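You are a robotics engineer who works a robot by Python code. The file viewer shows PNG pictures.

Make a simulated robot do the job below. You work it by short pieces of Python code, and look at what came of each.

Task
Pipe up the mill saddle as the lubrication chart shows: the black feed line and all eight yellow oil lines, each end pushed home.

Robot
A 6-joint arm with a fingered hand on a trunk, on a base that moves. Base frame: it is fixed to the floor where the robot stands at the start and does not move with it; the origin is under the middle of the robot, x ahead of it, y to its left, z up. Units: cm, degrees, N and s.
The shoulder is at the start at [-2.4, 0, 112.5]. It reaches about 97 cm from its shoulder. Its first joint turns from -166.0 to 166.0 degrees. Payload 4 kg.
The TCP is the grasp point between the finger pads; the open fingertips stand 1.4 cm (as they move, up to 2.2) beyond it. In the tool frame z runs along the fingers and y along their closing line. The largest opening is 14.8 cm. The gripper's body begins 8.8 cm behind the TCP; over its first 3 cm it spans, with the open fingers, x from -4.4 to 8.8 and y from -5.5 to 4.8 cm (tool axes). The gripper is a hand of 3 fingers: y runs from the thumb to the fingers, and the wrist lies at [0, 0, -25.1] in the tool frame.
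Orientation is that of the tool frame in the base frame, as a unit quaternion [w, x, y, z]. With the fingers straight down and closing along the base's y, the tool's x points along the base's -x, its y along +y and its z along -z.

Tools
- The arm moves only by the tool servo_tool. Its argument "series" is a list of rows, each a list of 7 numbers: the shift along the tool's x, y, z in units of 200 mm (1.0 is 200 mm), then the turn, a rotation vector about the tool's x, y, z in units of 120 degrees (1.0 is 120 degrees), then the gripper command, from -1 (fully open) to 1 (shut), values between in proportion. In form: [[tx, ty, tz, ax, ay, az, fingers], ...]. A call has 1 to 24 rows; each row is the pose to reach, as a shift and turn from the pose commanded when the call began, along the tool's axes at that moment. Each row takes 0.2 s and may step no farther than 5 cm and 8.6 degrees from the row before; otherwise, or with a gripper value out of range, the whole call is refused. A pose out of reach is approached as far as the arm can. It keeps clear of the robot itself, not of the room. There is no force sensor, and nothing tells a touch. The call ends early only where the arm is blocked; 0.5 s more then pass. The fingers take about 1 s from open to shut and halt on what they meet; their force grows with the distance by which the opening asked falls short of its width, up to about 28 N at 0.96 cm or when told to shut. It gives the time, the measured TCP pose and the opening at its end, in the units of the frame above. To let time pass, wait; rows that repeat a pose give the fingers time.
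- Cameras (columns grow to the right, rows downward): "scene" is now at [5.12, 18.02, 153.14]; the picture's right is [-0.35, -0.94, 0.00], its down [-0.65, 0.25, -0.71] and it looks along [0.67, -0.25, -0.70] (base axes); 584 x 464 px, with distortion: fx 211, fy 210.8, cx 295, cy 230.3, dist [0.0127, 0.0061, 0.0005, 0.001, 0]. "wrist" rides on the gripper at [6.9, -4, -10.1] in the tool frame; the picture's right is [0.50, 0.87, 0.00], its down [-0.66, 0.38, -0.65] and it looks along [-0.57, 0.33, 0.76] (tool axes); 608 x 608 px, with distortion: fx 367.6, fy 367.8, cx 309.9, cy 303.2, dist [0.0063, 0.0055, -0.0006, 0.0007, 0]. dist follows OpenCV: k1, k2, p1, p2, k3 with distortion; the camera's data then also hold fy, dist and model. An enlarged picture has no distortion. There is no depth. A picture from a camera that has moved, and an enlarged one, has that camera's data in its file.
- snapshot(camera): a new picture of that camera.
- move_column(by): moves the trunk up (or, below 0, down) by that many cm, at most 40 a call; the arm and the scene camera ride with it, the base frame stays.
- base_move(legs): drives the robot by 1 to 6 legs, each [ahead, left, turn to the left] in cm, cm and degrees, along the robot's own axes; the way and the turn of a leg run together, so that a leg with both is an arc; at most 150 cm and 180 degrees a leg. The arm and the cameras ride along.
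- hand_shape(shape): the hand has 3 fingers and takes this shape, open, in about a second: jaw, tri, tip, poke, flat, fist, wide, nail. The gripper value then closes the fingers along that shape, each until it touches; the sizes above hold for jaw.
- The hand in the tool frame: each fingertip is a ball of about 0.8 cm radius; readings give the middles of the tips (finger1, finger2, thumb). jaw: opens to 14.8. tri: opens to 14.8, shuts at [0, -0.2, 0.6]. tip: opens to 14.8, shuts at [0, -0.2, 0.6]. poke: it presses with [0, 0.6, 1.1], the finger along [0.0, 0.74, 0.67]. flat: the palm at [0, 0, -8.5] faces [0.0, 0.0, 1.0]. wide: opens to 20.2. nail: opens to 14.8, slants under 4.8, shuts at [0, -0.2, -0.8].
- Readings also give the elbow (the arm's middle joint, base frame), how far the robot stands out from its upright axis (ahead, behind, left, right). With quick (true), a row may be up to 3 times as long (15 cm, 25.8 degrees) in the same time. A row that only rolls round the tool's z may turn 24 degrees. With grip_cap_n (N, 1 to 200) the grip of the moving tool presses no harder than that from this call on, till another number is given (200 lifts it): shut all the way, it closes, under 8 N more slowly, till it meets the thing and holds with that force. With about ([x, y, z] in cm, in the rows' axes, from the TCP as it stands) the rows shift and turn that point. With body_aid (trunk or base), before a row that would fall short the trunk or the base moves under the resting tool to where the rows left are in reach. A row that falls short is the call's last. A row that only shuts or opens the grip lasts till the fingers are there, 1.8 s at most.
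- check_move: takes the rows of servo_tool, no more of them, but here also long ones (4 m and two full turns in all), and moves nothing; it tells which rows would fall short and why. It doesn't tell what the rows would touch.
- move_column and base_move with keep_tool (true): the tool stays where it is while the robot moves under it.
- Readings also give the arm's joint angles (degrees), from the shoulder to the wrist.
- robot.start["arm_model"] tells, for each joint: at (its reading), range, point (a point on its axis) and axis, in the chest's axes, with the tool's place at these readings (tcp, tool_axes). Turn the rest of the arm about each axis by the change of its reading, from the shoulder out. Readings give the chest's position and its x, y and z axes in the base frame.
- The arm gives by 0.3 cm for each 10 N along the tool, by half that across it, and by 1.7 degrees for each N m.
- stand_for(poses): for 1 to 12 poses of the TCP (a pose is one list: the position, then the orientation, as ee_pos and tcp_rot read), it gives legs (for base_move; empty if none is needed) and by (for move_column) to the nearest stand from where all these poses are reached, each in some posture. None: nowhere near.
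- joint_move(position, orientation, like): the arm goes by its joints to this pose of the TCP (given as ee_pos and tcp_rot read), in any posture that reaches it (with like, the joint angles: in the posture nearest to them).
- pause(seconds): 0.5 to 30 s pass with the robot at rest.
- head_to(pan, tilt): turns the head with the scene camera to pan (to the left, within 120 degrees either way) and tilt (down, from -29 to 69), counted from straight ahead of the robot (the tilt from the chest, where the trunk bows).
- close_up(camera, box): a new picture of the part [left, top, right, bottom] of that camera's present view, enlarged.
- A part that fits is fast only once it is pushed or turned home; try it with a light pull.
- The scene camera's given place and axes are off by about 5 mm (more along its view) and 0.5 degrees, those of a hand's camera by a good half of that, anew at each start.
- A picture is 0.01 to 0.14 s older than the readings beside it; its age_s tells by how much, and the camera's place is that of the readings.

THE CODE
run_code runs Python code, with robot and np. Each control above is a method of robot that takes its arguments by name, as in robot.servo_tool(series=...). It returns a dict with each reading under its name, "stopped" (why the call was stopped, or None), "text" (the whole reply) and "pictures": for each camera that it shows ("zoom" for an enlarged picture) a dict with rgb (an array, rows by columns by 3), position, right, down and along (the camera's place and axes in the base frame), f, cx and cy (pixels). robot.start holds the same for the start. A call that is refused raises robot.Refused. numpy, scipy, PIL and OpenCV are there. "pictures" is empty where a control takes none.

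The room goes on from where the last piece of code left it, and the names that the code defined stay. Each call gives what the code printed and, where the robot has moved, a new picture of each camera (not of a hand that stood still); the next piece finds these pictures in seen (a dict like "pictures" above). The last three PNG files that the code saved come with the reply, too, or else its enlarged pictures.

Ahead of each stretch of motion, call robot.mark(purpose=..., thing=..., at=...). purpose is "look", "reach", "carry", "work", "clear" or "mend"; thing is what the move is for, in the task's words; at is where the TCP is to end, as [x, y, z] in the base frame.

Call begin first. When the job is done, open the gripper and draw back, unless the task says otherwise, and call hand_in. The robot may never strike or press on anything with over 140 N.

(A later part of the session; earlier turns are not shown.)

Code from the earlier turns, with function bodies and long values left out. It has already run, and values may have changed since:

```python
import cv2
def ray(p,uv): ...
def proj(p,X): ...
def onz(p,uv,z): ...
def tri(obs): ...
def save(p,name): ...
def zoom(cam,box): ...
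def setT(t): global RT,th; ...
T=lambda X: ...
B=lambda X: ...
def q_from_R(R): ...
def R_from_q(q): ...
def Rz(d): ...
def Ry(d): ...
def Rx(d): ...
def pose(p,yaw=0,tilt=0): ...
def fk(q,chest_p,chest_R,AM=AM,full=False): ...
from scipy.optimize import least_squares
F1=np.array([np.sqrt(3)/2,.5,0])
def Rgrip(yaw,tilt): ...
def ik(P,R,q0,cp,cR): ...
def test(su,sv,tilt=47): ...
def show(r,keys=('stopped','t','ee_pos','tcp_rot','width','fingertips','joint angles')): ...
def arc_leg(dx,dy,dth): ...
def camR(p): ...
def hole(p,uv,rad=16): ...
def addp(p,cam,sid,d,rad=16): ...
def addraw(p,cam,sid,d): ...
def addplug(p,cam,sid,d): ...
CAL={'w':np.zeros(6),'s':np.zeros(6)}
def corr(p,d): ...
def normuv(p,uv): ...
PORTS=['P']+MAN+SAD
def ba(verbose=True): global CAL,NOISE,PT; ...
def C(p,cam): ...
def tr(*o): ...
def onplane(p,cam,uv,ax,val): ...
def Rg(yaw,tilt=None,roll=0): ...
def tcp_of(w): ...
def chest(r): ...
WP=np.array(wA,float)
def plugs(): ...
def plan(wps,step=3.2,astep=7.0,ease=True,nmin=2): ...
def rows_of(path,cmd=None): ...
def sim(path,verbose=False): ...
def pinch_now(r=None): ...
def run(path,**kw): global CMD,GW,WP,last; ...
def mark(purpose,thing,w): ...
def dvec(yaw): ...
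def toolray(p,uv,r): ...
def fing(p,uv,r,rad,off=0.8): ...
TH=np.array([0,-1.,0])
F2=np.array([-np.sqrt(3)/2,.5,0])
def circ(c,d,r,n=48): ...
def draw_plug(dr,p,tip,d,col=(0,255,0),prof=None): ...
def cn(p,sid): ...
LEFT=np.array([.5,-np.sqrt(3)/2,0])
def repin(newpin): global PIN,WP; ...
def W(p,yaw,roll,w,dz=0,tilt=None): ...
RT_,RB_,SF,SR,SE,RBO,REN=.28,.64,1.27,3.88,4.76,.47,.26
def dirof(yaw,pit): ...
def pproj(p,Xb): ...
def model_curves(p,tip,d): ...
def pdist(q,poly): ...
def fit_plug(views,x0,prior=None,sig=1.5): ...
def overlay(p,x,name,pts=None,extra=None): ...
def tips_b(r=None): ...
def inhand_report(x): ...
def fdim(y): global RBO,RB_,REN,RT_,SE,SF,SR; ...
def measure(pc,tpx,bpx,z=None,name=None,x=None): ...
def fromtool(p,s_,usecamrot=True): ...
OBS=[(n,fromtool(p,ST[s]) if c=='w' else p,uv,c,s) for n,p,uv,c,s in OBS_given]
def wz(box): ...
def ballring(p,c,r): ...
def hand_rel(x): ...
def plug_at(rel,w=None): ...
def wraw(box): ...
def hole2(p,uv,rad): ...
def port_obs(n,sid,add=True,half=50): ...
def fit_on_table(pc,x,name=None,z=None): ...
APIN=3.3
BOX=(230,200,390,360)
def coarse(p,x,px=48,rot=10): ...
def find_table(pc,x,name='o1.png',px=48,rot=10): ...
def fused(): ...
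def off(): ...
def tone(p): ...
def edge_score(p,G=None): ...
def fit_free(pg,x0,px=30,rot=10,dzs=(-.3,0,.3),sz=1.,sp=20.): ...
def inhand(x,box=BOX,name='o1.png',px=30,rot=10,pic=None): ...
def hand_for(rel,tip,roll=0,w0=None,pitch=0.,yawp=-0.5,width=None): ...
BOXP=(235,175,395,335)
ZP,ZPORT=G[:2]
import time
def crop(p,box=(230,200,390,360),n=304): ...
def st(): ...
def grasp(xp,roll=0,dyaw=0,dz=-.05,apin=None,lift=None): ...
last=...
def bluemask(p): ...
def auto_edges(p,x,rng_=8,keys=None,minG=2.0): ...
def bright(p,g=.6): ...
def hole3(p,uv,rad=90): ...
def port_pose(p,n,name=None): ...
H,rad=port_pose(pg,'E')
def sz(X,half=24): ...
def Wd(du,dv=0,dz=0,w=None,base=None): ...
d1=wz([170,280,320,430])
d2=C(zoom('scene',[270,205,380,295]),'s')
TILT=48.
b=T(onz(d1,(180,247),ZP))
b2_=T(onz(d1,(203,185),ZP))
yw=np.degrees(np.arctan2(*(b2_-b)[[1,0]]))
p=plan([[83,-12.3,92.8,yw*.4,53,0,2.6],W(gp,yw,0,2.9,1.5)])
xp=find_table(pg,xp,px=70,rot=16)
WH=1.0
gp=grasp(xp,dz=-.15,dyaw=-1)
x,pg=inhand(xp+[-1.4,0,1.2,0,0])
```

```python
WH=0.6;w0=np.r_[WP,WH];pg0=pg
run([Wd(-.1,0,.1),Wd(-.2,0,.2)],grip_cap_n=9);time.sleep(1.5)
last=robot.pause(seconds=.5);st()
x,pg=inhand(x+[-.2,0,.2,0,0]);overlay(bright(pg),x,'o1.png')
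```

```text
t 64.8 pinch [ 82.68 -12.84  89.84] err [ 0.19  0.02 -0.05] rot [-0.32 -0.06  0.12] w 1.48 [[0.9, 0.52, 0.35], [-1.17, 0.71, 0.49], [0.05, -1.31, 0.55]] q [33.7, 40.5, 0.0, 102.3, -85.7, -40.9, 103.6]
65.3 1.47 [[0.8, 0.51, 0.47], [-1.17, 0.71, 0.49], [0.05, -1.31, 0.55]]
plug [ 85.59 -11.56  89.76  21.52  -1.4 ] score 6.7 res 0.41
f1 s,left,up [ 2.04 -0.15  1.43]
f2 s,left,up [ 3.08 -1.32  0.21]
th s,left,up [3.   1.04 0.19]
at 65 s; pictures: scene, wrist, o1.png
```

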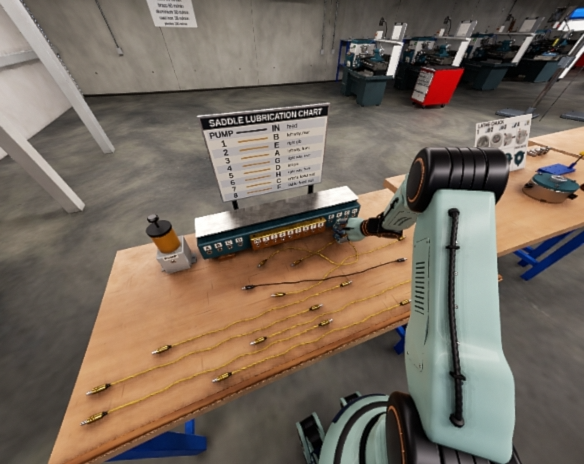

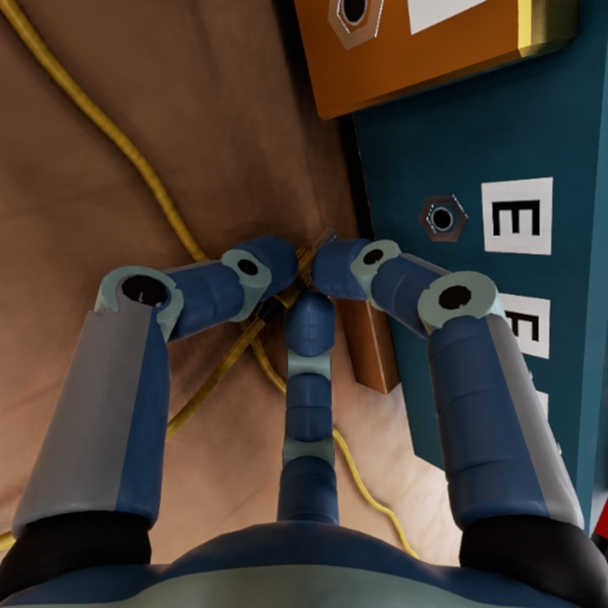

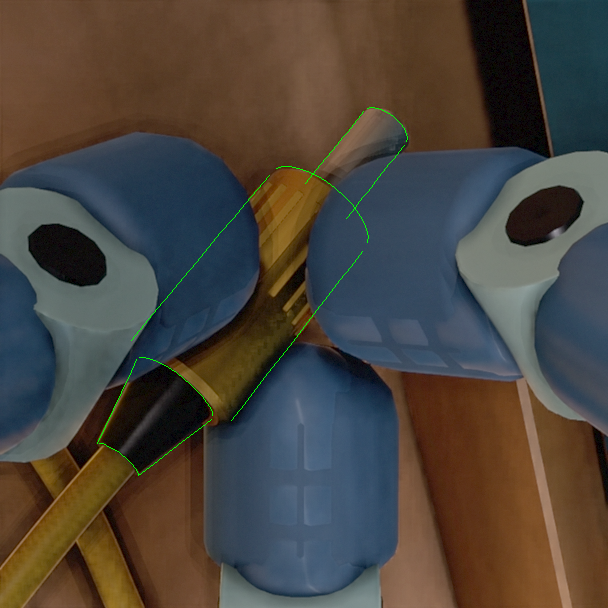

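```python
rel=hand_rel(x)
wE=hand_for(rel,PT['E']-[.8,0,0]);print(wE)
mark('carry','yellow oil line, plug for port E',wE)
p=plan([[82.3,-12.2,92.2,10,TILT,0,WH],wE],step=2.0,astep=5);p[:,6]=WH;print(sim(p))
run(p);
def at_port(n,rel,px=16,box=None):
    global x,pg,H
    x,pg=inhand(plug_at(rel),box=box or BOXP,px=px,rot=6);H,rad=port_pose(pg,n);print('hole',H.round(2),round(rad,3),'delta',(H-x[:3]).round(2),'rel',hand_rel(x)[0].round(2),rel[0].round(2))
    overlay(bright(pg),x,'o1.png',extra=[circ(H,np.array([1.,0,0]),.34)])
at_port('E',rel)
```

```text
[ 83.158 -11.615  93.712  -0.573  49.341   0.      0.6  ]
{'n': 6, 'err': np.float64(0.0), 'maxstep': np.float64(9.0), 'j6': (-40, -28), 'j4': 114, 'end': array([ 26.,  31.,   0., 114., -51., -28.,  92.])}
t 67.1 pinch [ 83.08 -11.61  93.7 ] err [-0.08  0.   -0.01] rot [-0.09  0.05 -0.01] w 1.47 [[0.8, 0.51, 0.47], [-1.17, 0.71, 0.49], [0.05, -1.31, 0.55]] q [26.3, 31.3, 0.0, 113.6, -50.3, -28.3, 91.9]
plug [ 86.34 -11.48  93.58   0.69   0.03] score 7.0 res 0.43
f1 s,left,up [ 2.13 -0.16  1.56]
f2 s,left,up [ 3.19 -1.3   0.34]
th s,left,up [3.06 1.06 0.33]
hole [ 87.15 -11.61  93.6 ] 0.348 delta [ 0.81 -0.13  0.02] rel [1.07 0.46 3.07] [1.09 0.5  2.98]
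at 67 s; pictures: scene, wrist, o1.png
```

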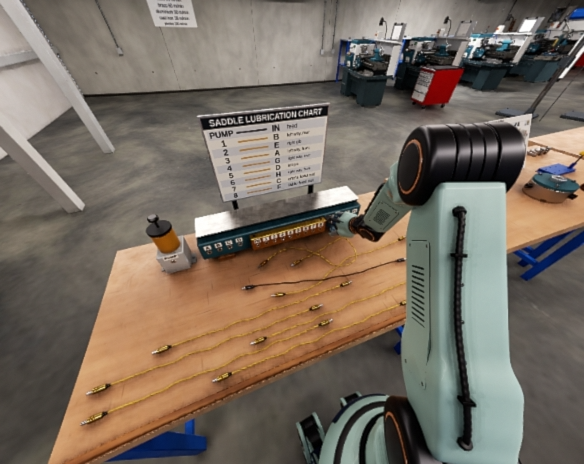

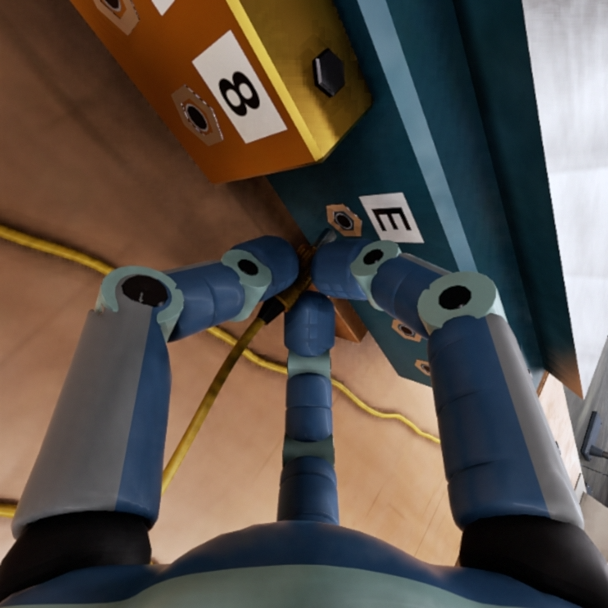

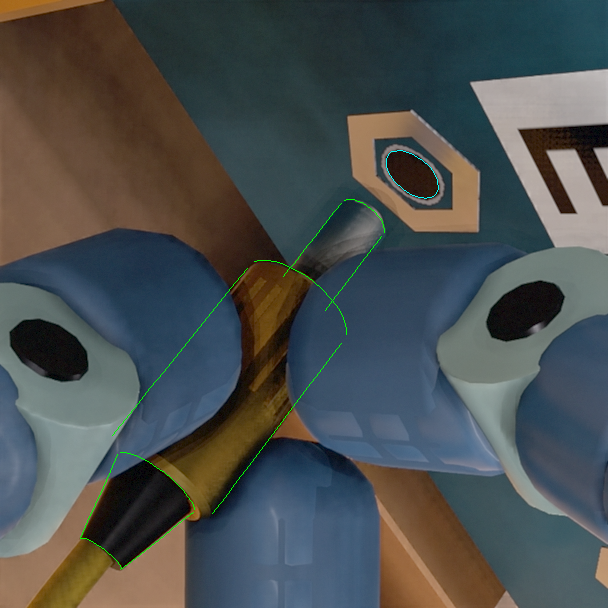

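```python
def box_at(uv,half):
    box=np.array([uv[0]-half,uv[1]-half,uv[0]+half,uv[1]+half]).round()
    box[[0,2]]+=max(0,-box[0])+min(0,608-box[2]);box[[1,3]]+=max(0,-box[1])+min(0,608-box[3]);return box
FILLED=set();SID=[10]
def see_ports(skip=(),maxn=6,verbose=True):
    full=robot.snapshot(camera='wrist')['pictures']['wrist'];pw=C(fromtool(full,last),'w');o=T(pw['position']);out=[]
    m=cv2.dilate(bluemask(full).astype(np.uint8),np.ones((5,5)))
    for n in sorted(PORTS,key=lambda n:np.linalg.norm(PT[n]-o)):
        if n in FILLED or n in skip or len(out)>=maxn: continue
        c=(B(PT[n])-pw['position'])@camR(pw)
        if c[2]<3 or c[2]>32: continue
        uv=proj(pw,B(PT[n]))
        if uv.min()<12 or uv.max()>596 or m[int(uv[1]),int(uv[0])]: continue
        p=wraw(box_at(uv,51));pc=C(p,'w')
        try:
            X,rad=port_pose(pc,n);cpx=pproj(pc,X)[0];c_,ax,P=hole3(pc,cpx)
            Q=np.array([T(o_+d_*(B(PT[n])-o_)@B([1,0,0])/(d_@B([1,0,0]))) for o_,d_ in(ray(pc,q) for q in P)]);dev=np.percentile(np.abs(np.linalg.norm(Q[:,1:]-X[1:],axis=1)-rad),90)
        except Exception as ex: continue
        ok=.31<rad<.38 and dev<.025 and np.linalg.norm(X-PT[n])<.6
        if verbose: print(n,(X-PT[n]).round(2),round(rad,3),round(dev,3),ok,end=' | ')
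        if ok: out.append((n,p,cpx))
    if verbose: print()
    return out
def localize(obs,keep=True):
    def f(d):
        r=[(pproj(corr(p,CAL['w']+d),PT[n])[0]-c)/(p['f']*.008/np.linalg.norm(B(PT[n])-p['position'])+.5) for n,p,c in obs]
        return np.r_[np.ravel(r),d/[.07,.07,.07,.08,.08,.08]]
    s=least_squares(f,np.zeros(6));sd=np.sqrt(np.diag(np.linalg.inv(s.jac.T@s.jac)));print('loc',s.x.round(3),'sd',sd[:3].round(3),'chi',s.fun[:-6].round(1))
    if keep:
        SID[0]+=1
        for n,p,c in obs: OBS.append((n,p,c,'w',SID[0]))
    return s.x
obs=see_ports();dloc=localize(obs)
```

```text
8 [ 0.   -0.01 -0.17] 0.353 15.879 False | E [ 0.   -0.08 -0.11] 0.352 12.175 False | G [ 0.   -0.17 -0.09] 0.351 0.875 False | H [ 0.   -0.2  -0.13] 0.322 6.673 False | 
loc [0. 0. 0. 0. 0. 0.] sd [0.07 0.07 0.07] chi []
at 67 s; pictures: 167_zoom.png, 168_zoom.png, 169_zoom.png
```

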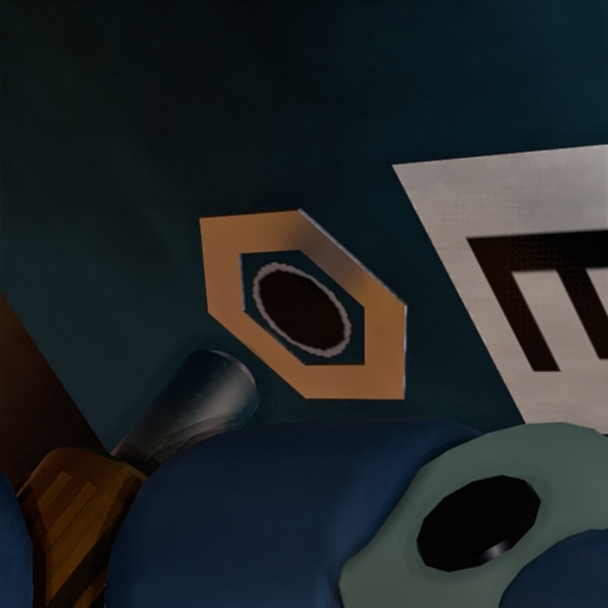

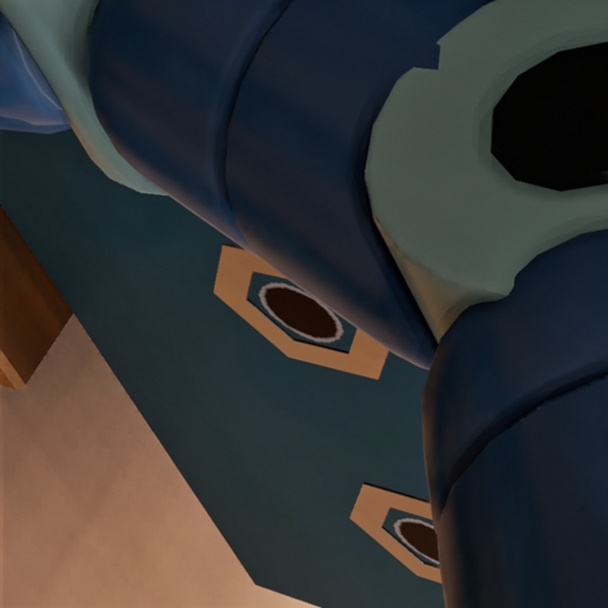

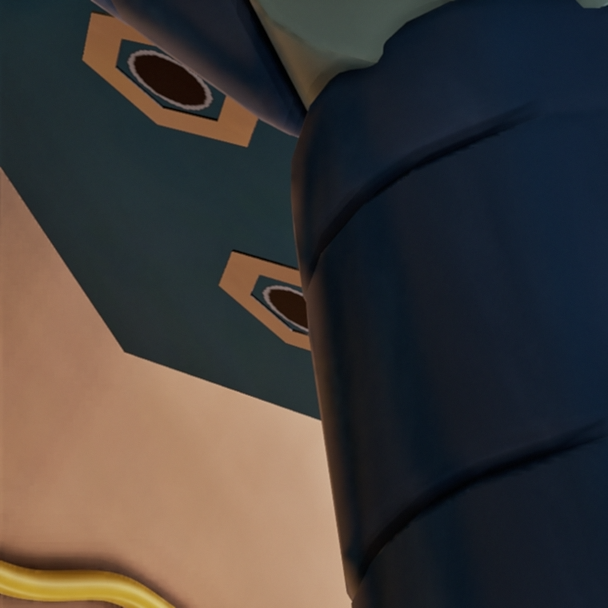

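```python
def onface(p,uv,u):
    o,d=ray(p,uv);o,d=T(o),T(d);return o+d*(u-o[0])/d[0]
def see_ports(skip=(),maxn=6,verbose=True):
    full=robot.snapshot(camera='wrist')['pictures']['wrist'];pw=C(fromtool(full,last),'w');o=T(pw['position']);out=[]
    m=cv2.dilate(bluemask(full).astype(np.uint8),np.ones((3,3)))
    for n in sorted(PORTS,key=lambda n:np.linalg.norm(PT[n]-o)):
        if n in FILLED or n in skip or len(out)>=maxn: continue
        c=(B(PT[n])-pw['position'])@camR(pw)
        if c[2]<3 or c[2]>32: continue
        uv=proj(pw,B(PT[n]))
        if uv.min()<12 or uv.max()>596 or m[int(uv[1]),int(uv[0])]: continue
        p=wraw(box_at(uv,51));pc=C(p,'w')
        try:
            X,rad=port_pose(pc,n);cpx=pproj(pc,X)[0];c_,ax,P=hole3(pc,cpx)
            Q=np.array([onface(pc,q,PT[n][0]) for q in P]);dev=np.percentile(np.abs(np.linalg.norm(Q[:,1:]-X[1:],axis=1)-rad),90)
        except Exception as ex: continue
        ok=.31<rad<.38 and dev<.03 and np.linalg.norm(X-PT[n])<.6
        if verbose: print(n,(X-PT[n]).round(2),round(rad,3),round(dev,3),ok,end=' | ')
        if ok: out.append((n,p,cpx))
    if verbose: print()
    return out
obs=see_ports();dloc=localize(obs)
pl=corr(pg,dloc);Hl,rad=port_pose(pl,'E');dx=T(pl['position']-pg['position']);print(dx)
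s_,xl,e,m=fit_free(pl,x+np.r_[dx,0,0],8,4);print(xl,Hl,Hl-xl[:3]);overlay(bright(pl),xl,'o1.png',e)
```

```text
8 [ 0.   -0.01 -0.17] 0.353 0.009 True | E [ 0.   -0.08 -0.11] 0.352 0.012 True | G [ 0.   -0.17 -0.09] 0.351 0.008 True | H [ 0.   -0.2  -0.13] 0.321 0.145 False | 
loc [ 0.043 -0.072  0.066  0.029 -0.016  0.023] sd [0.021 0.022 0.02 ] chi [ 0.2  0.   0.3 -0.1 -0.5 -0.1]
[ 0.101 -0.013 -0.031]
[ 86.503 -11.527  93.475   1.617   1.478] [ 87.154 -11.531  93.697] [ 0.651 -0.004  0.223]
at 67 s; pictures: o1.png
```

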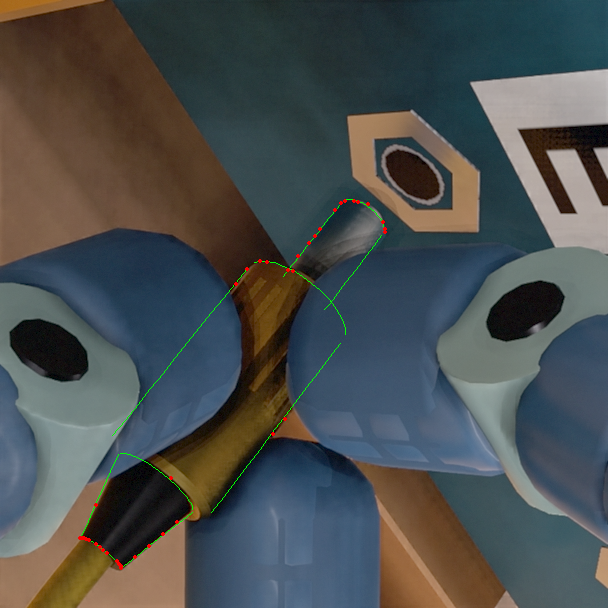

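```python
w0=np.r_[WP,WH];base_pic=pg;xb=xl.copy()
def shift_of(p0,p1,c,h=45):
    a=cv2.cvtColor(tone(p0).astype(np.float32),cv2.COLOR_RGB2GRAY);b=cv2.cvtColor(tone(p1).astype(np.float32),cv2.COLOR_RGB2GRAY);u,v=int(c[0]),int(c[1])
    r=cv2.matchTemplate(b[max(v-h-40,0):v+h+40,max(u-h-40,0):u+h+40],a[v-h:v+h,u-h:u+h],cv2.TM_CCOEFF_NORMED);_,m,_,l=cv2.minMaxLoc(r)
    return l[0]+max(u-h-40,0)-(u-h),l[1]+max(v-h-40,0)-(v-h),round(m,2)
BOOTPX=pproj(pl,xl[:3]-4.1*dirof(*xl[3:]))[0]
def peek(name='o1.png'):
    global pg
    pg=wz(BOXP);print('boot shift px',shift_of(base_pic,pg,BOOTPX));overlay(bright(pg),None,name)
mark('work','yellow oil line, plug into port E',Wd(1.95,-.03,.15))
run([Wd(.3,-.03,.15),Wd(.6,-.03,.15),Wd(.8,-.03,.15)]);peek()
```

```text
t 68.1 pinch [ 84.01 -11.65  93.84] err [ 0.06 -0.   -0.02] rot [-0.09  0.05 -0.01] w 1.38 [[0.8, 0.51, 0.47], [-0.95, 0.43, 0.35], [-0.03, -1.12, 0.45]] q [25.9, 31.8, 0.0, 112.0, -51.4, -27.4, 93.5]
boot shift px (-24, 36, 0.49)
at 68 s; pictures: scene, wrist, o1.png
```

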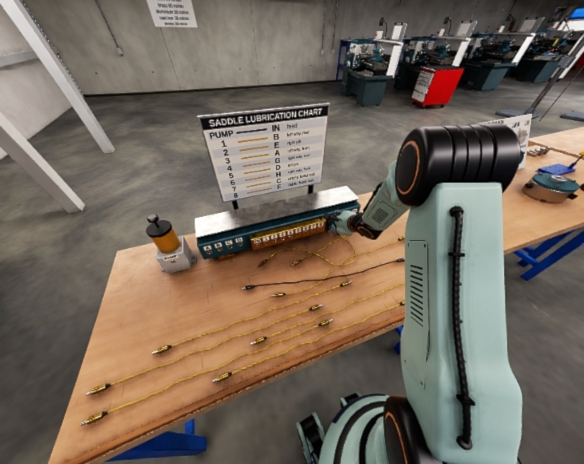

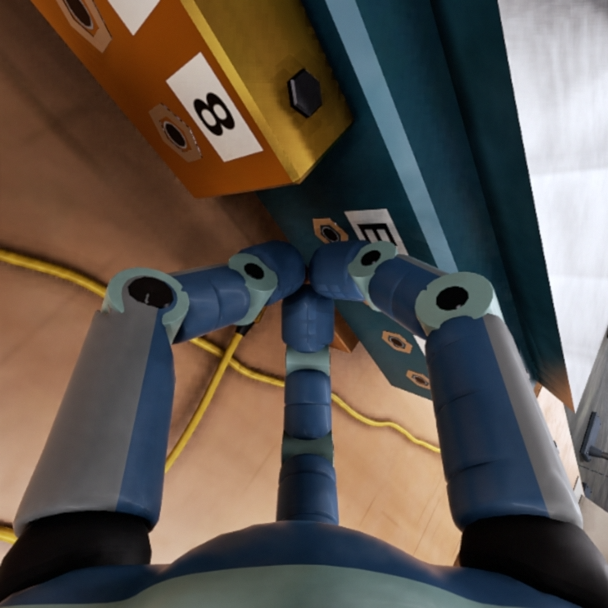

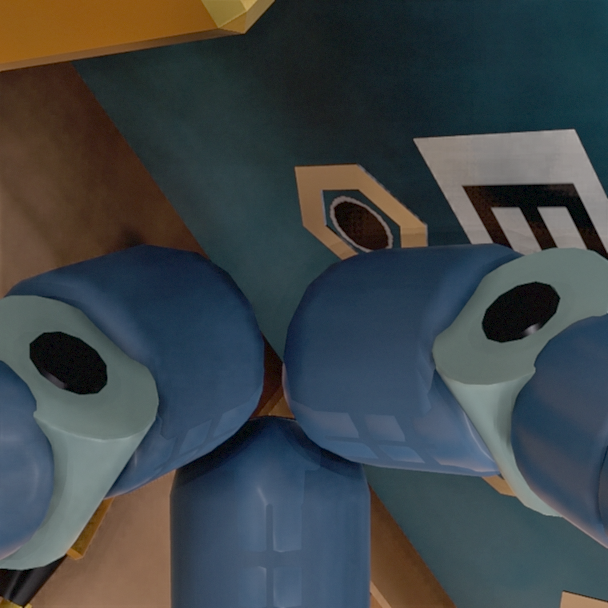

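```python
obs=see_ports();dloc=localize(obs)
m1=corr(wz([190,20,370,200]),dloc);overlay(bright(m1,.8),None,'o1.png')
d1=corr(wz([190,290,310,410]),dloc);overlay(bright(d1),None,'o2.png')
```

```text
8 [ 0.   -0.02 -0.12] 0.353 0.008 True | E [ 0.   -0.07 -0.08] 0.351 0.15 False | G [ 0.   -0.12 -0.06] 0.35 0.01 True | H [ 0.   -0.15 -0.06] 0.35 0.011 True | 
loc [ 0.017 -0.051  0.034  0.013 -0.008  0.014] sd [0.022 0.023 0.018] chi [ 0.2 -0.1 -0.3 -0.1  0.1  0.1]
at 69 s; pictures: o1.png, o2.png
```

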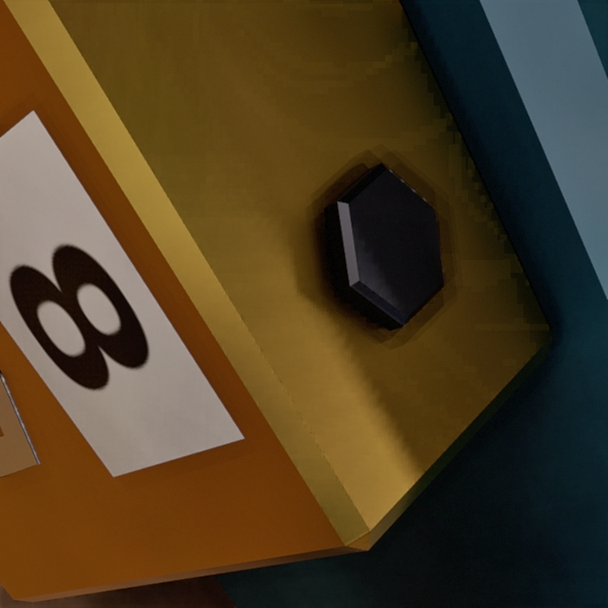

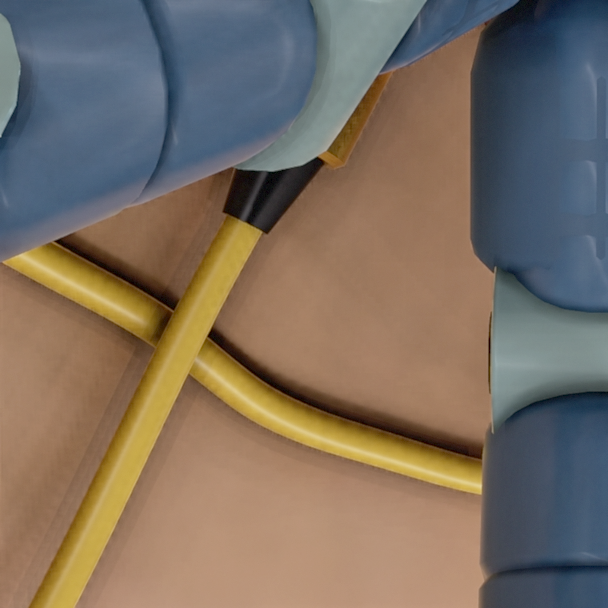

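```python
G=ba(False);ZP,ZPORT=G[:2];print(G,CAL['w']);print({n:PT[n].round(2).tolist() for n in('P','A','IN','8','E','H')})
uF=PT['8'][0]
lo=[onface(m1,q,uF) for q in[(7,0),(346,546)]];print(lo)
print([onface(m1,q,PT['E'][0]+.05) for q in[(552,338),(402,0)]])
for c in(.15,.2,.25,.3): print(c,[onface(m1,q,uF+c) for q in[(48,0),(371,531)]])
b=T(onz(d1,(244,224),ZP));b2_=T(onz(d1,(280,160),ZP));yw=np.degrees(np.arctan2(*(b2_-b)[[1,0]]));print(b,yw)
for w in ([84,-1,97.3,90,48,-42],[84,-3,97.3,-90,48,42],[84,18,97.3,90,48,-42],[84,18,97.3,-90,48,42],[84,8,97.3,90,55,-42],[84,-3,97.3,-90,55,42]):
    for q0 in ([10,40,0,90,-110 if w[3]>0 else 60,-60,100 if w[3]>0 else 60],):
        q,e=ik(*tcp_of(w),q0,*chest(last));print(w,q.round(0),round(e,2))
```

```text
[88.629 93.787  0.009] [ 0.094 -0.294 -0.319 -0.188 -0.125 -0.213]
{'P': [87.67, 49.64, 93.79], 'A': [87.56, 37.71, 93.79], 'IN': [84.58, 20.4, 93.78], '8': [84.35, -5.25, 93.79], 'E': [87.1, -11.51, 93.78], 'H': [87.0, -22.66, 93.79]}
[array([84.347, -3.705, 97.571]), array([84.347, -7.29 , 97.498])]
[array([87.151, -7.404, 97.45 ]), array([87.151, -4.924, 97.523])]
0.15 [array([84.497, -3.816, 97.686]), array([84.497, -7.293, 97.643])]
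0.2 [array([84.547, -3.812, 97.618]), array([84.547, -7.321, 97.574])]
0.25 [array([84.597, -3.807, 97.55 ]), array([84.597, -7.35 , 97.506])]
0.3 [array([84.647, -3.802, 97.481]), array([84.647, -7.378, 97.437])]
[ 82.616 -14.244  88.629] 11.557782485313332
[84, -1, 97.3, 90, 48, -42] [  30.   43.    0.   89. -107.  -70.   54.] 0.0
[84, -3, 97.3, -90, 48, 42] [ -8.  34.   0. 106.  87. -54.  73.] 0.0
[84, 18, 97.3, 90, 48, -42] [ 11.  35.   0. 105. -90. -56.  48.] 0.0
[84, 18, 97.3, -90, 48, 42] [-29.  42.   0.  90. 106. -69.  66.] 0.0
[84, 8, 97.3, 90, 55, -42] [  23.   42.    0.   93. -102.  -71.   52.] 0.0
[84, -3, 97.3, -90, 55, 42] [-10.  38.   0. 102.  91. -62.  71.] 0.0
at 69 s; pictures: none, as the robot has not moved
```

```python
TILT=54.
yw=17.;xp=np.r_[b+SE*dvec(yw),yw,0];gp=xp[:3]-APIN*dvec(yw)
mark('mend','yellow oil line, right plug',W(gp,yw,0,3))
p=plan([[83,-12.6,92.8,yw*.4,52,0,2.6],W(gp-[.15,0,0],yw,0,2.8,1.4)]);print(sim(p));run(p,grip_cap_n=8);time.sleep(.5)
pg=wz(BOX);xp=find_table(pg,xp,px=70,rot=16);overlay(bright(pg),xp,'o1.png')
```

```text
{'n': 4, 'err': np.float64(0.0), 'maxstep': np.float64(8.3), 'j6': (-44, -31), 'j4': 112, 'end': array([ 34.,  42.,   0., 103., -74., -44.,  96.])}
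t 69.8 pinch [ 83.78 -13.88  89.98] err [-0.09 -0.07 -0.05] rot [-0.   -0.1   0.06] w 2.69 [[1.86, 1.09, 0.56], [-1.86, 1.12, 0.62], [-0.04, -2.19, 0.6]] q [34.4, 42.5, 0.0, 103.4, -73.5, -44.6, 95.2]
plug [ 87.31 -13.12  88.63  14.09   0.  ] res 0.49 size-z 88.64
at 70 s; pictures: scene, wrist, o1.png
```

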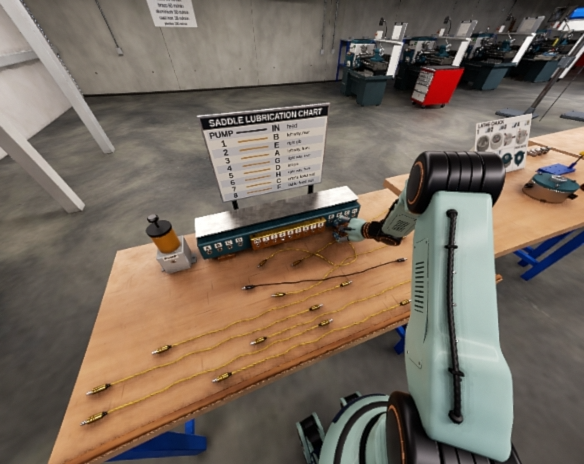

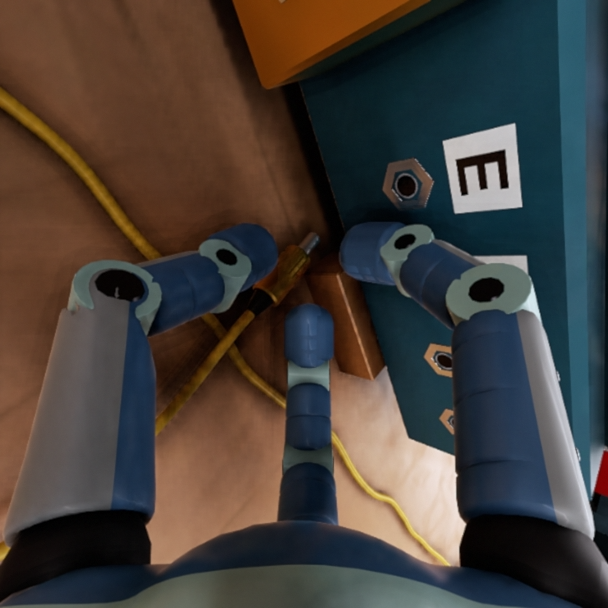

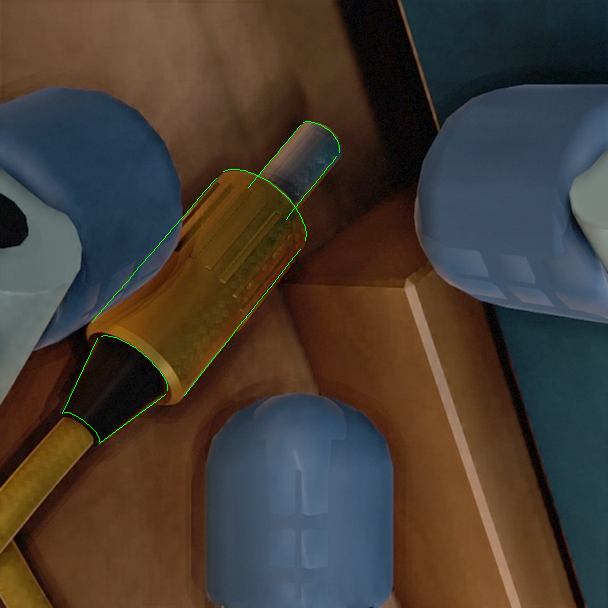

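```python
def hand_spheres(w):
    k=np.clip((w-1.4)/1.8,0,8);S=[]
    if w<=3.2: J=np.array([[1.4+.9*k,.5],[2.9+k,-.8-.25*k],[4.8+.6*k,-3.8-.3*k],[4.0,-8.3]])
    else:
        a=(w-3.2)/11.6;J=(1-a)*np.array([[2.3,.5],[3.9,-1.05],[5.4,-4.1],[4,-8.3]])+a*np.array([[8.2,.6],[8,-1.3],[6.9,-4.5],[4,-8.3]])
    for d,nm in((F1,'f1'),(F2,'f2'),(TH,'th')):
        for i in range(3):
            for s in np.linspace(0,1,4 if i else 3):
                r,z=J[i]*(1-s)+J[i+1]*s;S.append((nm,*(d*r+[0,0,z]),.9 if i==0 and s==0 else .95))
        S.append(('body',*(d*3+[0,0,-10.3]),1.9))
    S+=[('body',0,0,-12.5,4.3),('body',0,0,-16,3.6),('body',0,0,-20,3.8),('wrist',0,0,-25.1,5.2),('cam',7.3,-4.2,-11,1.95),('cam',5,-2.9,-12,1.0)]
    return [s[0] for s in S],np.array([s[1:] for s in S])
def boxes():
    uM,uS=PT['4'][0]+.05,(PT['D'][0]+PT['E'][0])/2+.05;z=ZPORT
    bx={'manifold':([uM,-7.5,z-2.3],[uS,22.7,z+3.75]),'saddle':([uS,-25.2,z-3.3],[102,40.4,z+5.3]),'slab':([uS+2.3,-25.2,z+5.3],[100.5,40.4,z+6.7]),
        'pump':([PT['P'][0]-.3,45.7,80],[96,53.5,z+3.1]),'reservoir':([89.0,46.2,90],[96,53,111]),'footR':([85.9,-20.8,80],[100,-13.9,z-3.3]),'footL':([86.0,29,80],[100,36,z-3.3]),'chart':([101,-15,100],[108,35,140])}
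    return bx
def clearance(path,table=True,show=True):
    worst={}
    for i,w in enumerate(path):
        P,R=tcp_of(w);nm,S=hand_spheres(max(w[6],1.4));X=T(P+S[:,:3]@R.T);Xs=X.copy();Xs[:,0]-=G[2]*(X[:,1]-7.6)
        def upd(k,d):
            j=np.argmin(d)
            if d[j]<worst.get(k,(9,))[0]: worst[k]=(round(float(d[j]),2),nm[j],i)
        for k,(lo,hi) in boxes().items(): upd(k,np.linalg.norm(np.maximum(np.maximum(np.array(lo)-Xs,Xs-np.array(hi)),0),axis=1)-S[:,3])
        if table: upd('table',X[:,2]-(ZP-.63)-S[:,3])
        for n in FILLED:
            s=np.clip(PT[n][0]-X[:,0],0,3.5);upd('plug'+n,np.linalg.norm(X-(PT[n]-np.outer(s,[1,0,0])),axis=1)-np.where(s<2.6,.63,.63-.4*(s-2.6))-S[:,3])
    out={k:v for k,v in worst.items() if v[0]<1.5}
    if show: print('clear',out)
    return out
def edge_pt(v): return np.array([PT['8'][0]+.07+G[2]*(v-PT['8'][1]),v,ZPORT+3.73])
PHI=42.;NUP=np.array([-np.sin(np.radians(PHI)),0,np.cos(np.radians(PHI))])
def seat_pose(rel,v,side,gap):
    """side +1: plug points left, -1: right; gap: plug belly to edge along the hand's up"""
    ax=edge_pt(v)+NUP*(.58+gap);hd=side*90-.5
    def f(y):
        x=plug_at(rel,[y[0],y[1],y[2],y[3],y[4],-side*PHI]);return np.r_[x[:3]-3.15*dirof(x[3],x[4])-ax,(x[3]-hd)/10,x[4]/10]
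    # yaw and tilt are solved for; the roll stays as given
    y=least_squares(f,np.r_[ax,hd,TILT]).x;return np.r_[y,-side*PHI,WH]
WH=1.0;CAP=5
o=off();gp=xp[:3]-APIN*dvec(xp[3]);clearance([W(gp,xp[3],0,2.4)])
gp=grasp(xp,dz=-.15,dyaw=-1)
w0=np.r_[WP,WH];run([Wd(-.2,0,.3),Wd(-.8,0,.8),Wd(-1.5,0,1.2)]);time.sleep(1)
x,pg=inhand(xp+[-1.5,0,1.2,0,0]);overlay(bright(pg),x,'o1.png');rel=hand_rel(x)
ws=seat_pose(rel,-3.0,1,.8);print(ws)
p=plan([[80.5,-12.5,93,30,TILT,-8,WH],[80.0,-7.5,98.5,65,TILT,-28,WH],[82,-3.8,99.9,86,TILT,-40,WH],ws],step=2.2,astep=6);p[:,6]=WH;print(sim(p));clearance(p);clearance([ws-np.r_[NUP*1.7,0,0,0,0]])
```

```text
clear {'saddle': (0.57, 'f1', 0), 'footR': (-0.34, 'f1', 0), 'table': (-0.29, 'f2', 0)}
t 71.5 pinch [ 84.25 -13.87  88.65] err [0.03 0.02 0.08] rot [ 0.17 -0.37  0.25] w 1.82 [[0.91, 0.46, 0.37], [-1.18, 0.87, 0.33], [0.03, -1.34, 0.42]] q [33.2, 43.8, 0.0, 103.9, -67.0, -43.1, 92.1]
t 72.4 pinch [ 82.62 -13.82  89.81] err [-0.1   0.06  0.04] rot [-0.07 -0.25  0.26] w 1.51 [[0.93, 0.49, 0.43], [-1.27, 0.8, 0.5], [0.01, -1.36, 0.54]] q [34.1, 41.1, 0.0, 107.5, -67.0, -43.8, 91.0]
plug [ 85.6  -12.93  89.81  13.58  -0.9 ] score 7.5 res 0.38
f1 s,left,up [ 2.1  -0.13  1.61]
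f2 s,left,up [ 3.05 -1.5   0.14]
th s,left,up [2.99 1.01 0.13]
[ 83.713  -2.892  98.573  89.196  55.329 -42.      1.   ]
{'n': 17, 'err': np.float64(0.0), 'maxstep': np.float64(5.0), 'j6': (-80, -44), 'j4': 108, 'end': array([  33.,   47.,    0.,   82., -110.,  -80.,   57.])}
clear {'manifold': (0.86, 'th', 16), 'saddle': (1.37, 'f2', 16), 'table': (1.39, 'th', 0)}
clear {'manifold': (-0.31, 'th', 0), 'saddle': (-0.21, 'f2', 0)}
at 73 s; pictures: scene, wrist, o1.png
```

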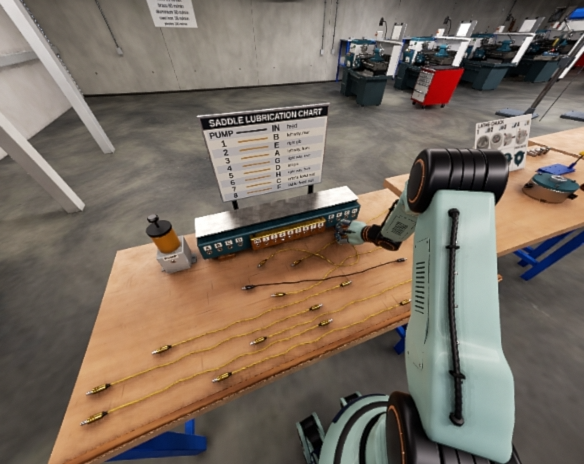

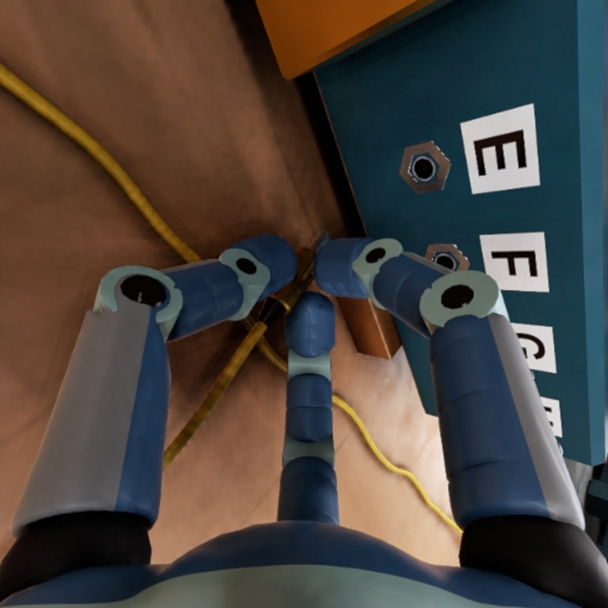

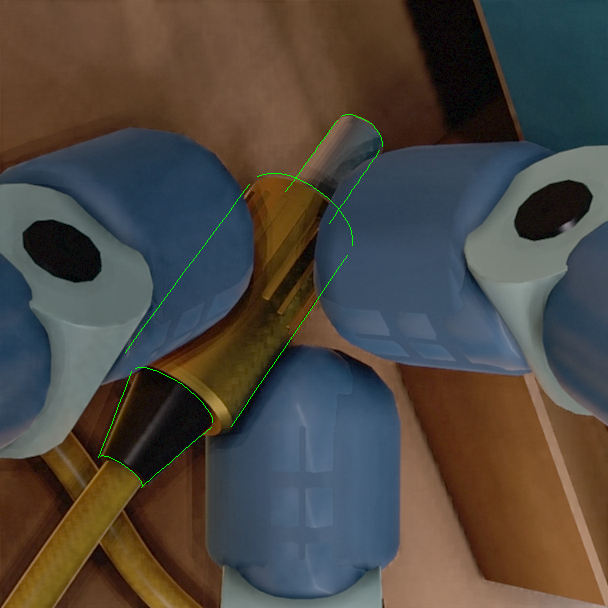

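```python
PHI=45.;NUP=np.array([-np.sin(np.radians(PHI)),0,np.cos(np.radians(PHI))])
ws=seat_pose(rel,-3.0,1,.8)
p=plan([[80.5,-12.5,93,30,TILT,-8,WH],[80.0,-7.5,98.5,65,TILT,-30,WH],[82,-3.8,99.9,86,TILT,-43,WH],ws],step=2.2,astep=6);p[:,6]=WH;clearance(p)
mark('carry','yellow oil line, plug to be seated in the fingers',ws)
run(p)
x,pg=inhand(plug_at(rel));print(hand_rel(x)[0],rel[0])
def edge_curves(): return [np.array([edge_pt(v)+d for v in np.linspace(-7.3,22.5,40)]) for d in([0,0,-.15],[.15,0,0])]
overlay(bright(pg),x,'o1.png',extra=edge_curves())
```

```text
clear {'manifold': (0.87, 'th', 16), 'table': (1.41, 'th', 0)}
t 76.4 pinch [83.61 -2.94 98.34] err [-0.05 -0.05 -0.19] rot [ 0.02  0.13 -0.03] w 1.5 [[0.93, 0.49, 0.43], [-1.27, 0.8, 0.5], [-0.01, -1.32, 0.57]] q [33.1, 47.4, 0.0, 82.5, -107.9, -80.0, 53.4]
plug [83.69  0.15 98.34 89.04  0.49] score 7.3 res 0.38
f1 s,left,up [2.09 1.23 1.17]
f2 s,left,up [ 3.02 -0.78  1.09]
th s,left,up [ 2.96  0.95 -0.66]
[0.809 0.4   3.079] [0.907 0.316 2.981]
at 76 s; pictures: scene, wrist, o1.png
```

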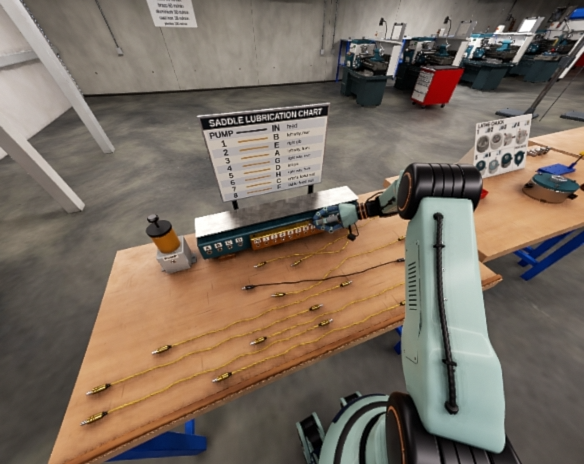

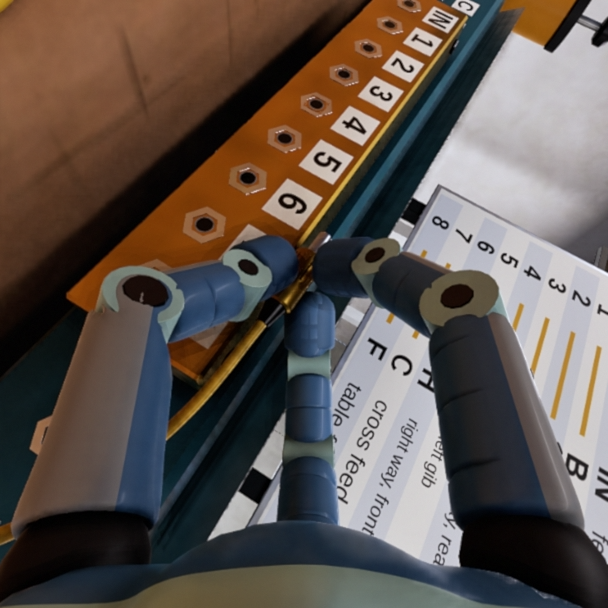

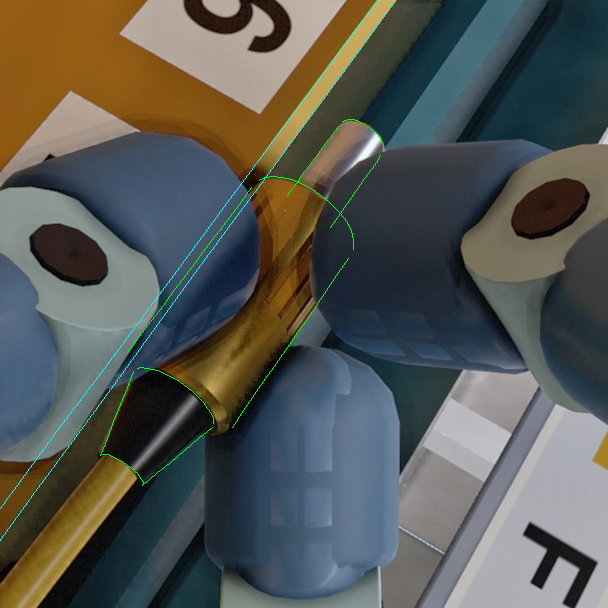

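```python
obs=see_ports();dloc=localize(obs);pl=corr(pg,dloc);dx=T(pl['position']-pg['position']);print(dx)
s_,xl,e,m=fit_free(pl,x+np.r_[dx,0,0],8,4);print(xl)
for q,du in(((386,0),0),((262,157),0),((396,0),.15),((273,160),.15)): print(onface(pl,q,edge_pt(2)[0]+du))
c=xl[:3]-3.1*dirof(*xl[3:]);dd=c-edge_pt(c[1]);NL=np.array([NUP[2],0,-NUP[0]]);print('up',dd@NUP,'in',dd@NL)
sp=sz(c,20);overlay(bright(sp,.8),xl,'o2.png',extra=edge_curves());overlay(bright(pl),xl,'o1.png',extra=edge_curves())
```

```text
7 [ 0.    0.13 -0.11] 0.345 0.008 True | 6 [ 0.    0.15 -0.11] 0.342 0.008 True | 5 [ 0.    0.16 -0.1 ] 0.342 0.007 True | 4 [ 0.    0.17 -0.09] 0.34 0.007 True | 3 [ 0.    0.18 -0.09] 0.339 0.008 True | 2 [ 0.    0.17 -0.08] 0.338 0.008 True | 
loc [ 0.007  0.138  0.008  0.023  0.019 -0.069] sd [0.025 0.019 0.032] chi [ 0.4  0.1  0.1  0.6 -0.3  0.3 -0.1  0.  -0.3  0.1  0.2 -0.7]
[ 0.062 -0.098  0.075]
[83.729  0.044 98.42  88.895  0.468]
[84.483  2.486 97.535]
[84.483 -0.365 97.458]
[84.633  2.69  97.601]
[84.633 -0.23  97.546]
up 1.1635113881233679 in 0.07879993715814346
at 76 s; pictures: o2.png, o1.png
```

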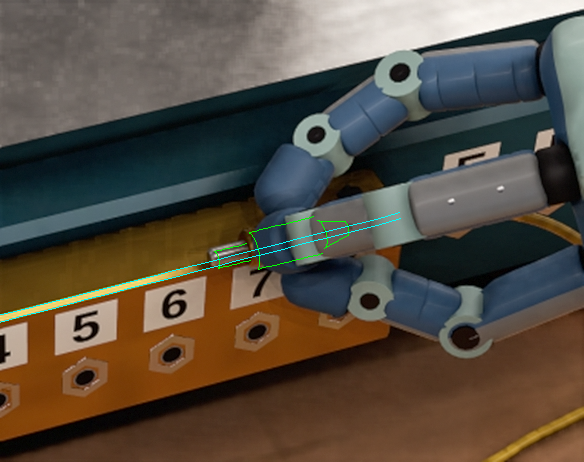

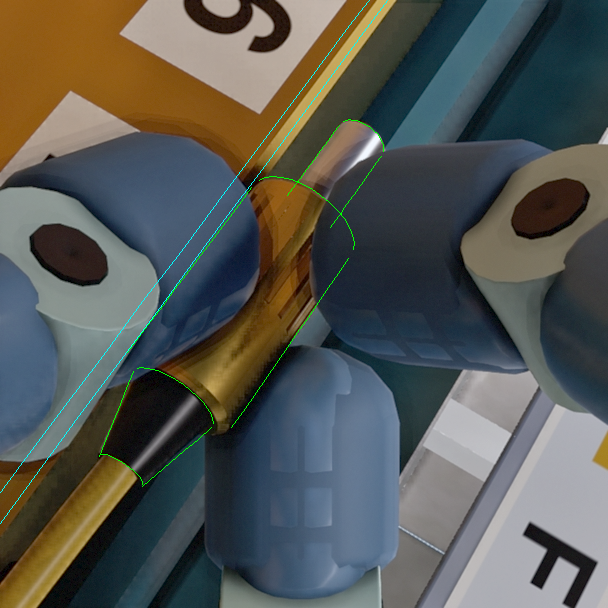

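```python
def edge_pt(v): return np.array([PT['8'][0]+.08+G[2]*(v-PT['8'][1]),v,ZPORT+3.83])
w0=np.r_[WP,WH];base_pic=pg;x_pre=x.copy();rel_pre=hand_rel(x)
def Wn(d,lat=-.08,w=None): return Wd(*(-NUP*d+NL*lat),w=w)
mark('work','yellow oil line, plug seated in the fingers',Wn(1.25))
run([Wn(.4),Wn(.7),Wn(1.0),Wn(1.25)])
def hand_report(x):
    """finger tips about the plug axis, in the hand's own left/up"""
    R=T(R_from_q(last['tcp_rot']).T).T;d=dirof(x[3],x[4]);l=R@LEFT;l=l-(l@d)*d;l/=np.linalg.norm(l);up=np.cross(d,l)
    print(' | '.join(f"{n} {np.array([(x[:3]-t)@d,(t-x[:3])@l,(t-x[:3])@up]).round(2)}" for n,t in zip(('f1','f2','th'),tips_b())),'rel tilt',round(np.degrees(np.arctan2(d@R[:,2],d@(R@F1))),1),'rel yaw',round(np.degrees(np.arcsin(d@(R@LEFT))),1))
inhand_report=hand_report
hand_report(plug_at(rel_pre))
xg=x_pre.copy();xg[:3]-=NUP*.5
x,pg=inhand(xg,px=40);overlay(bright(pg),x,'o1.png',extra=edge_curves())
sp=sz(c,20);overlay(bright(sp,.8),x,'o2.png')
```

```text
t 77.7 pinch [84.39 -3.05 97.84] err [-0.09 -0.16  0.25] rot [ 0.25 -0.09 -0.15] w 1.4 [[0.86, 0.5, 0.29], [-1.09, 1.04, 0.42], [0.02, -1.08, 0.4]] q [32.7, 49.0, 0.0, 80.6, -107.5, -79.8, 53.7]
f1 [ 2.26 -0.06  1.79] | f2 [ 2.96 -1.51  0.56] | th [3.04 0.88 0.49] rel tilt 55.1 rel yaw -0.4
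plug [86.44  1.22 97.48 92.32 -4.28] score 5.7 res 0.33
f1 [3.37 1.45 3.31] | f2 [4.19 0.08 2.05] | th [4.03 2.47 1.98] rel tilt 56.2 rel yaw 5.5
at 78 s; pictures: scene, wrist, o1.png, o2.png
```

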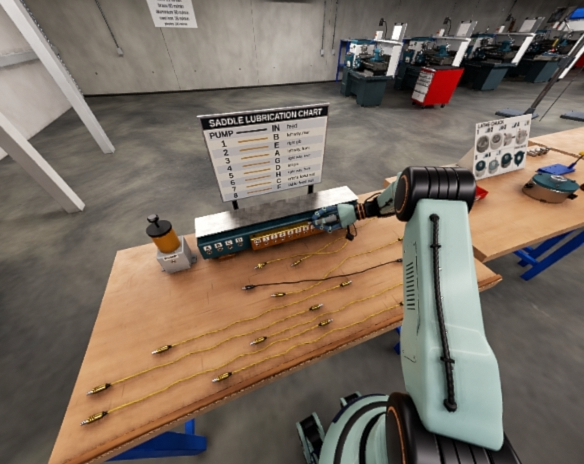

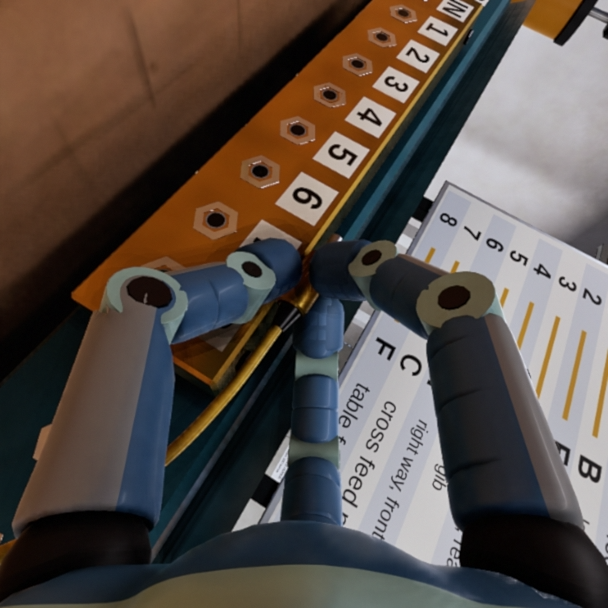

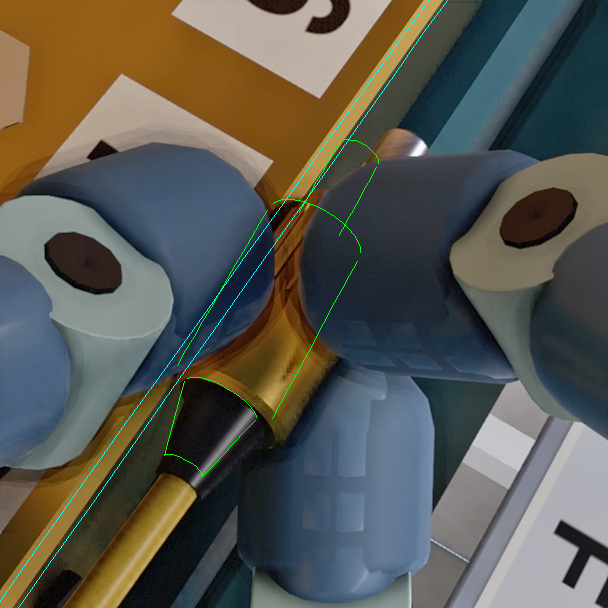

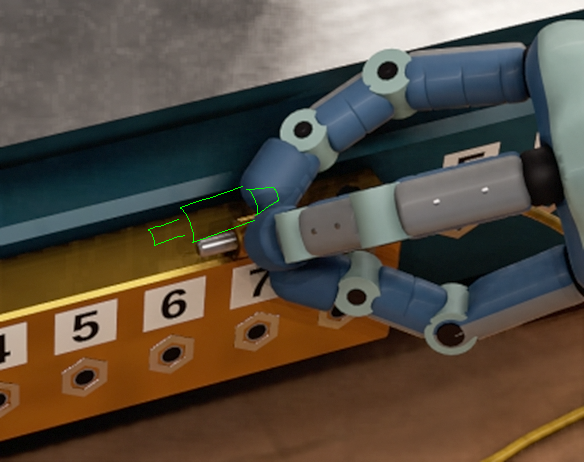

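```python
obs=see_ports();dloc=localize(obs,False);pl=corr(pg,dloc)
pts={'end':[(385,134),(405,129),(424,145)],'tipR':[(378,148)],'rear':[(196,379),(230,388),(262,418)],'cord':[(168,472),(185,478),(198,495)],'bootR':[(180,410),(168,452)],'bootL':[(250,446),(215,480)],'bodyL':[(290,420),(315,378)]}
xq,sd,res=fit_plug([(pl,pts)],x_pre+[.8,0,-.1,0,0]);print(xq,sd,res.round(1))
for rg in(6,4,3):
    e=auto_edges(pl,xq,rg);xq,sd,res=fit_plug([(pl,e)],xq)
print(xq,sd);hand_report(xq);overlay(bright(pl),xq,'o1.png',e,extra=edge_curves());overlay(bright(sp,.8),xq,'o2.png',extra=edge_curves()+[ballring(sp,c_,.8) for c_ in tips_b()]);print(tips_b(),edge_pt(-3))
```

```text
7 [ 0.    0.09 -0.06] 0.346 0.008 True | 6 [ 0.    0.12 -0.06] 0.344 0.008 True | 5 [ 0.    0.15 -0.05] 0.344 0.006 True | 4 [ 0.    0.18 -0.05] 0.343 0.007 True | 3 [ 0.    0.21 -0.05] 0.342 0.007 True | 2 [ 0.    0.23 -0.04] 0.343 0.007 True | 
loc [-0.022  0.06   0.08  -0.025 -0.02  -0.044] sd [0.023 0.018 0.033] chi [ 0.3 -0.2  0.1  0.2 -0.   0.3 -0.2 -0.1 -0.3  0.2  0.  -0.2]
[84.859  0.461 98.203 92.452  1.003] [0.111 0.086 0.022 1.54  0.334] [ 0.8 -1.   0.6 -0.6 -0.5 -2.5 -1.5  3.9  1.3  1.1 -1.  -3.5  0.8 -0.9  1.8  3.5]
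[84.566  0.242 98.258 89.346  0.981] [0.063 0.049 0.013 0.708 0.158]
f1 [2.42 0.35 1.53] | f2 [ 3.13 -1.1   0.29] | th [3.22 1.29 0.23] rel tilt 54.6 rel yaw -0.3
[[83.21  -2.179 99.047]
 [85.096 -2.911 99.189]
 [83.456 -2.948 97.447]] [84.447 -3.    97.617]
at 78 s; pictures: o1.png, o2.png
```

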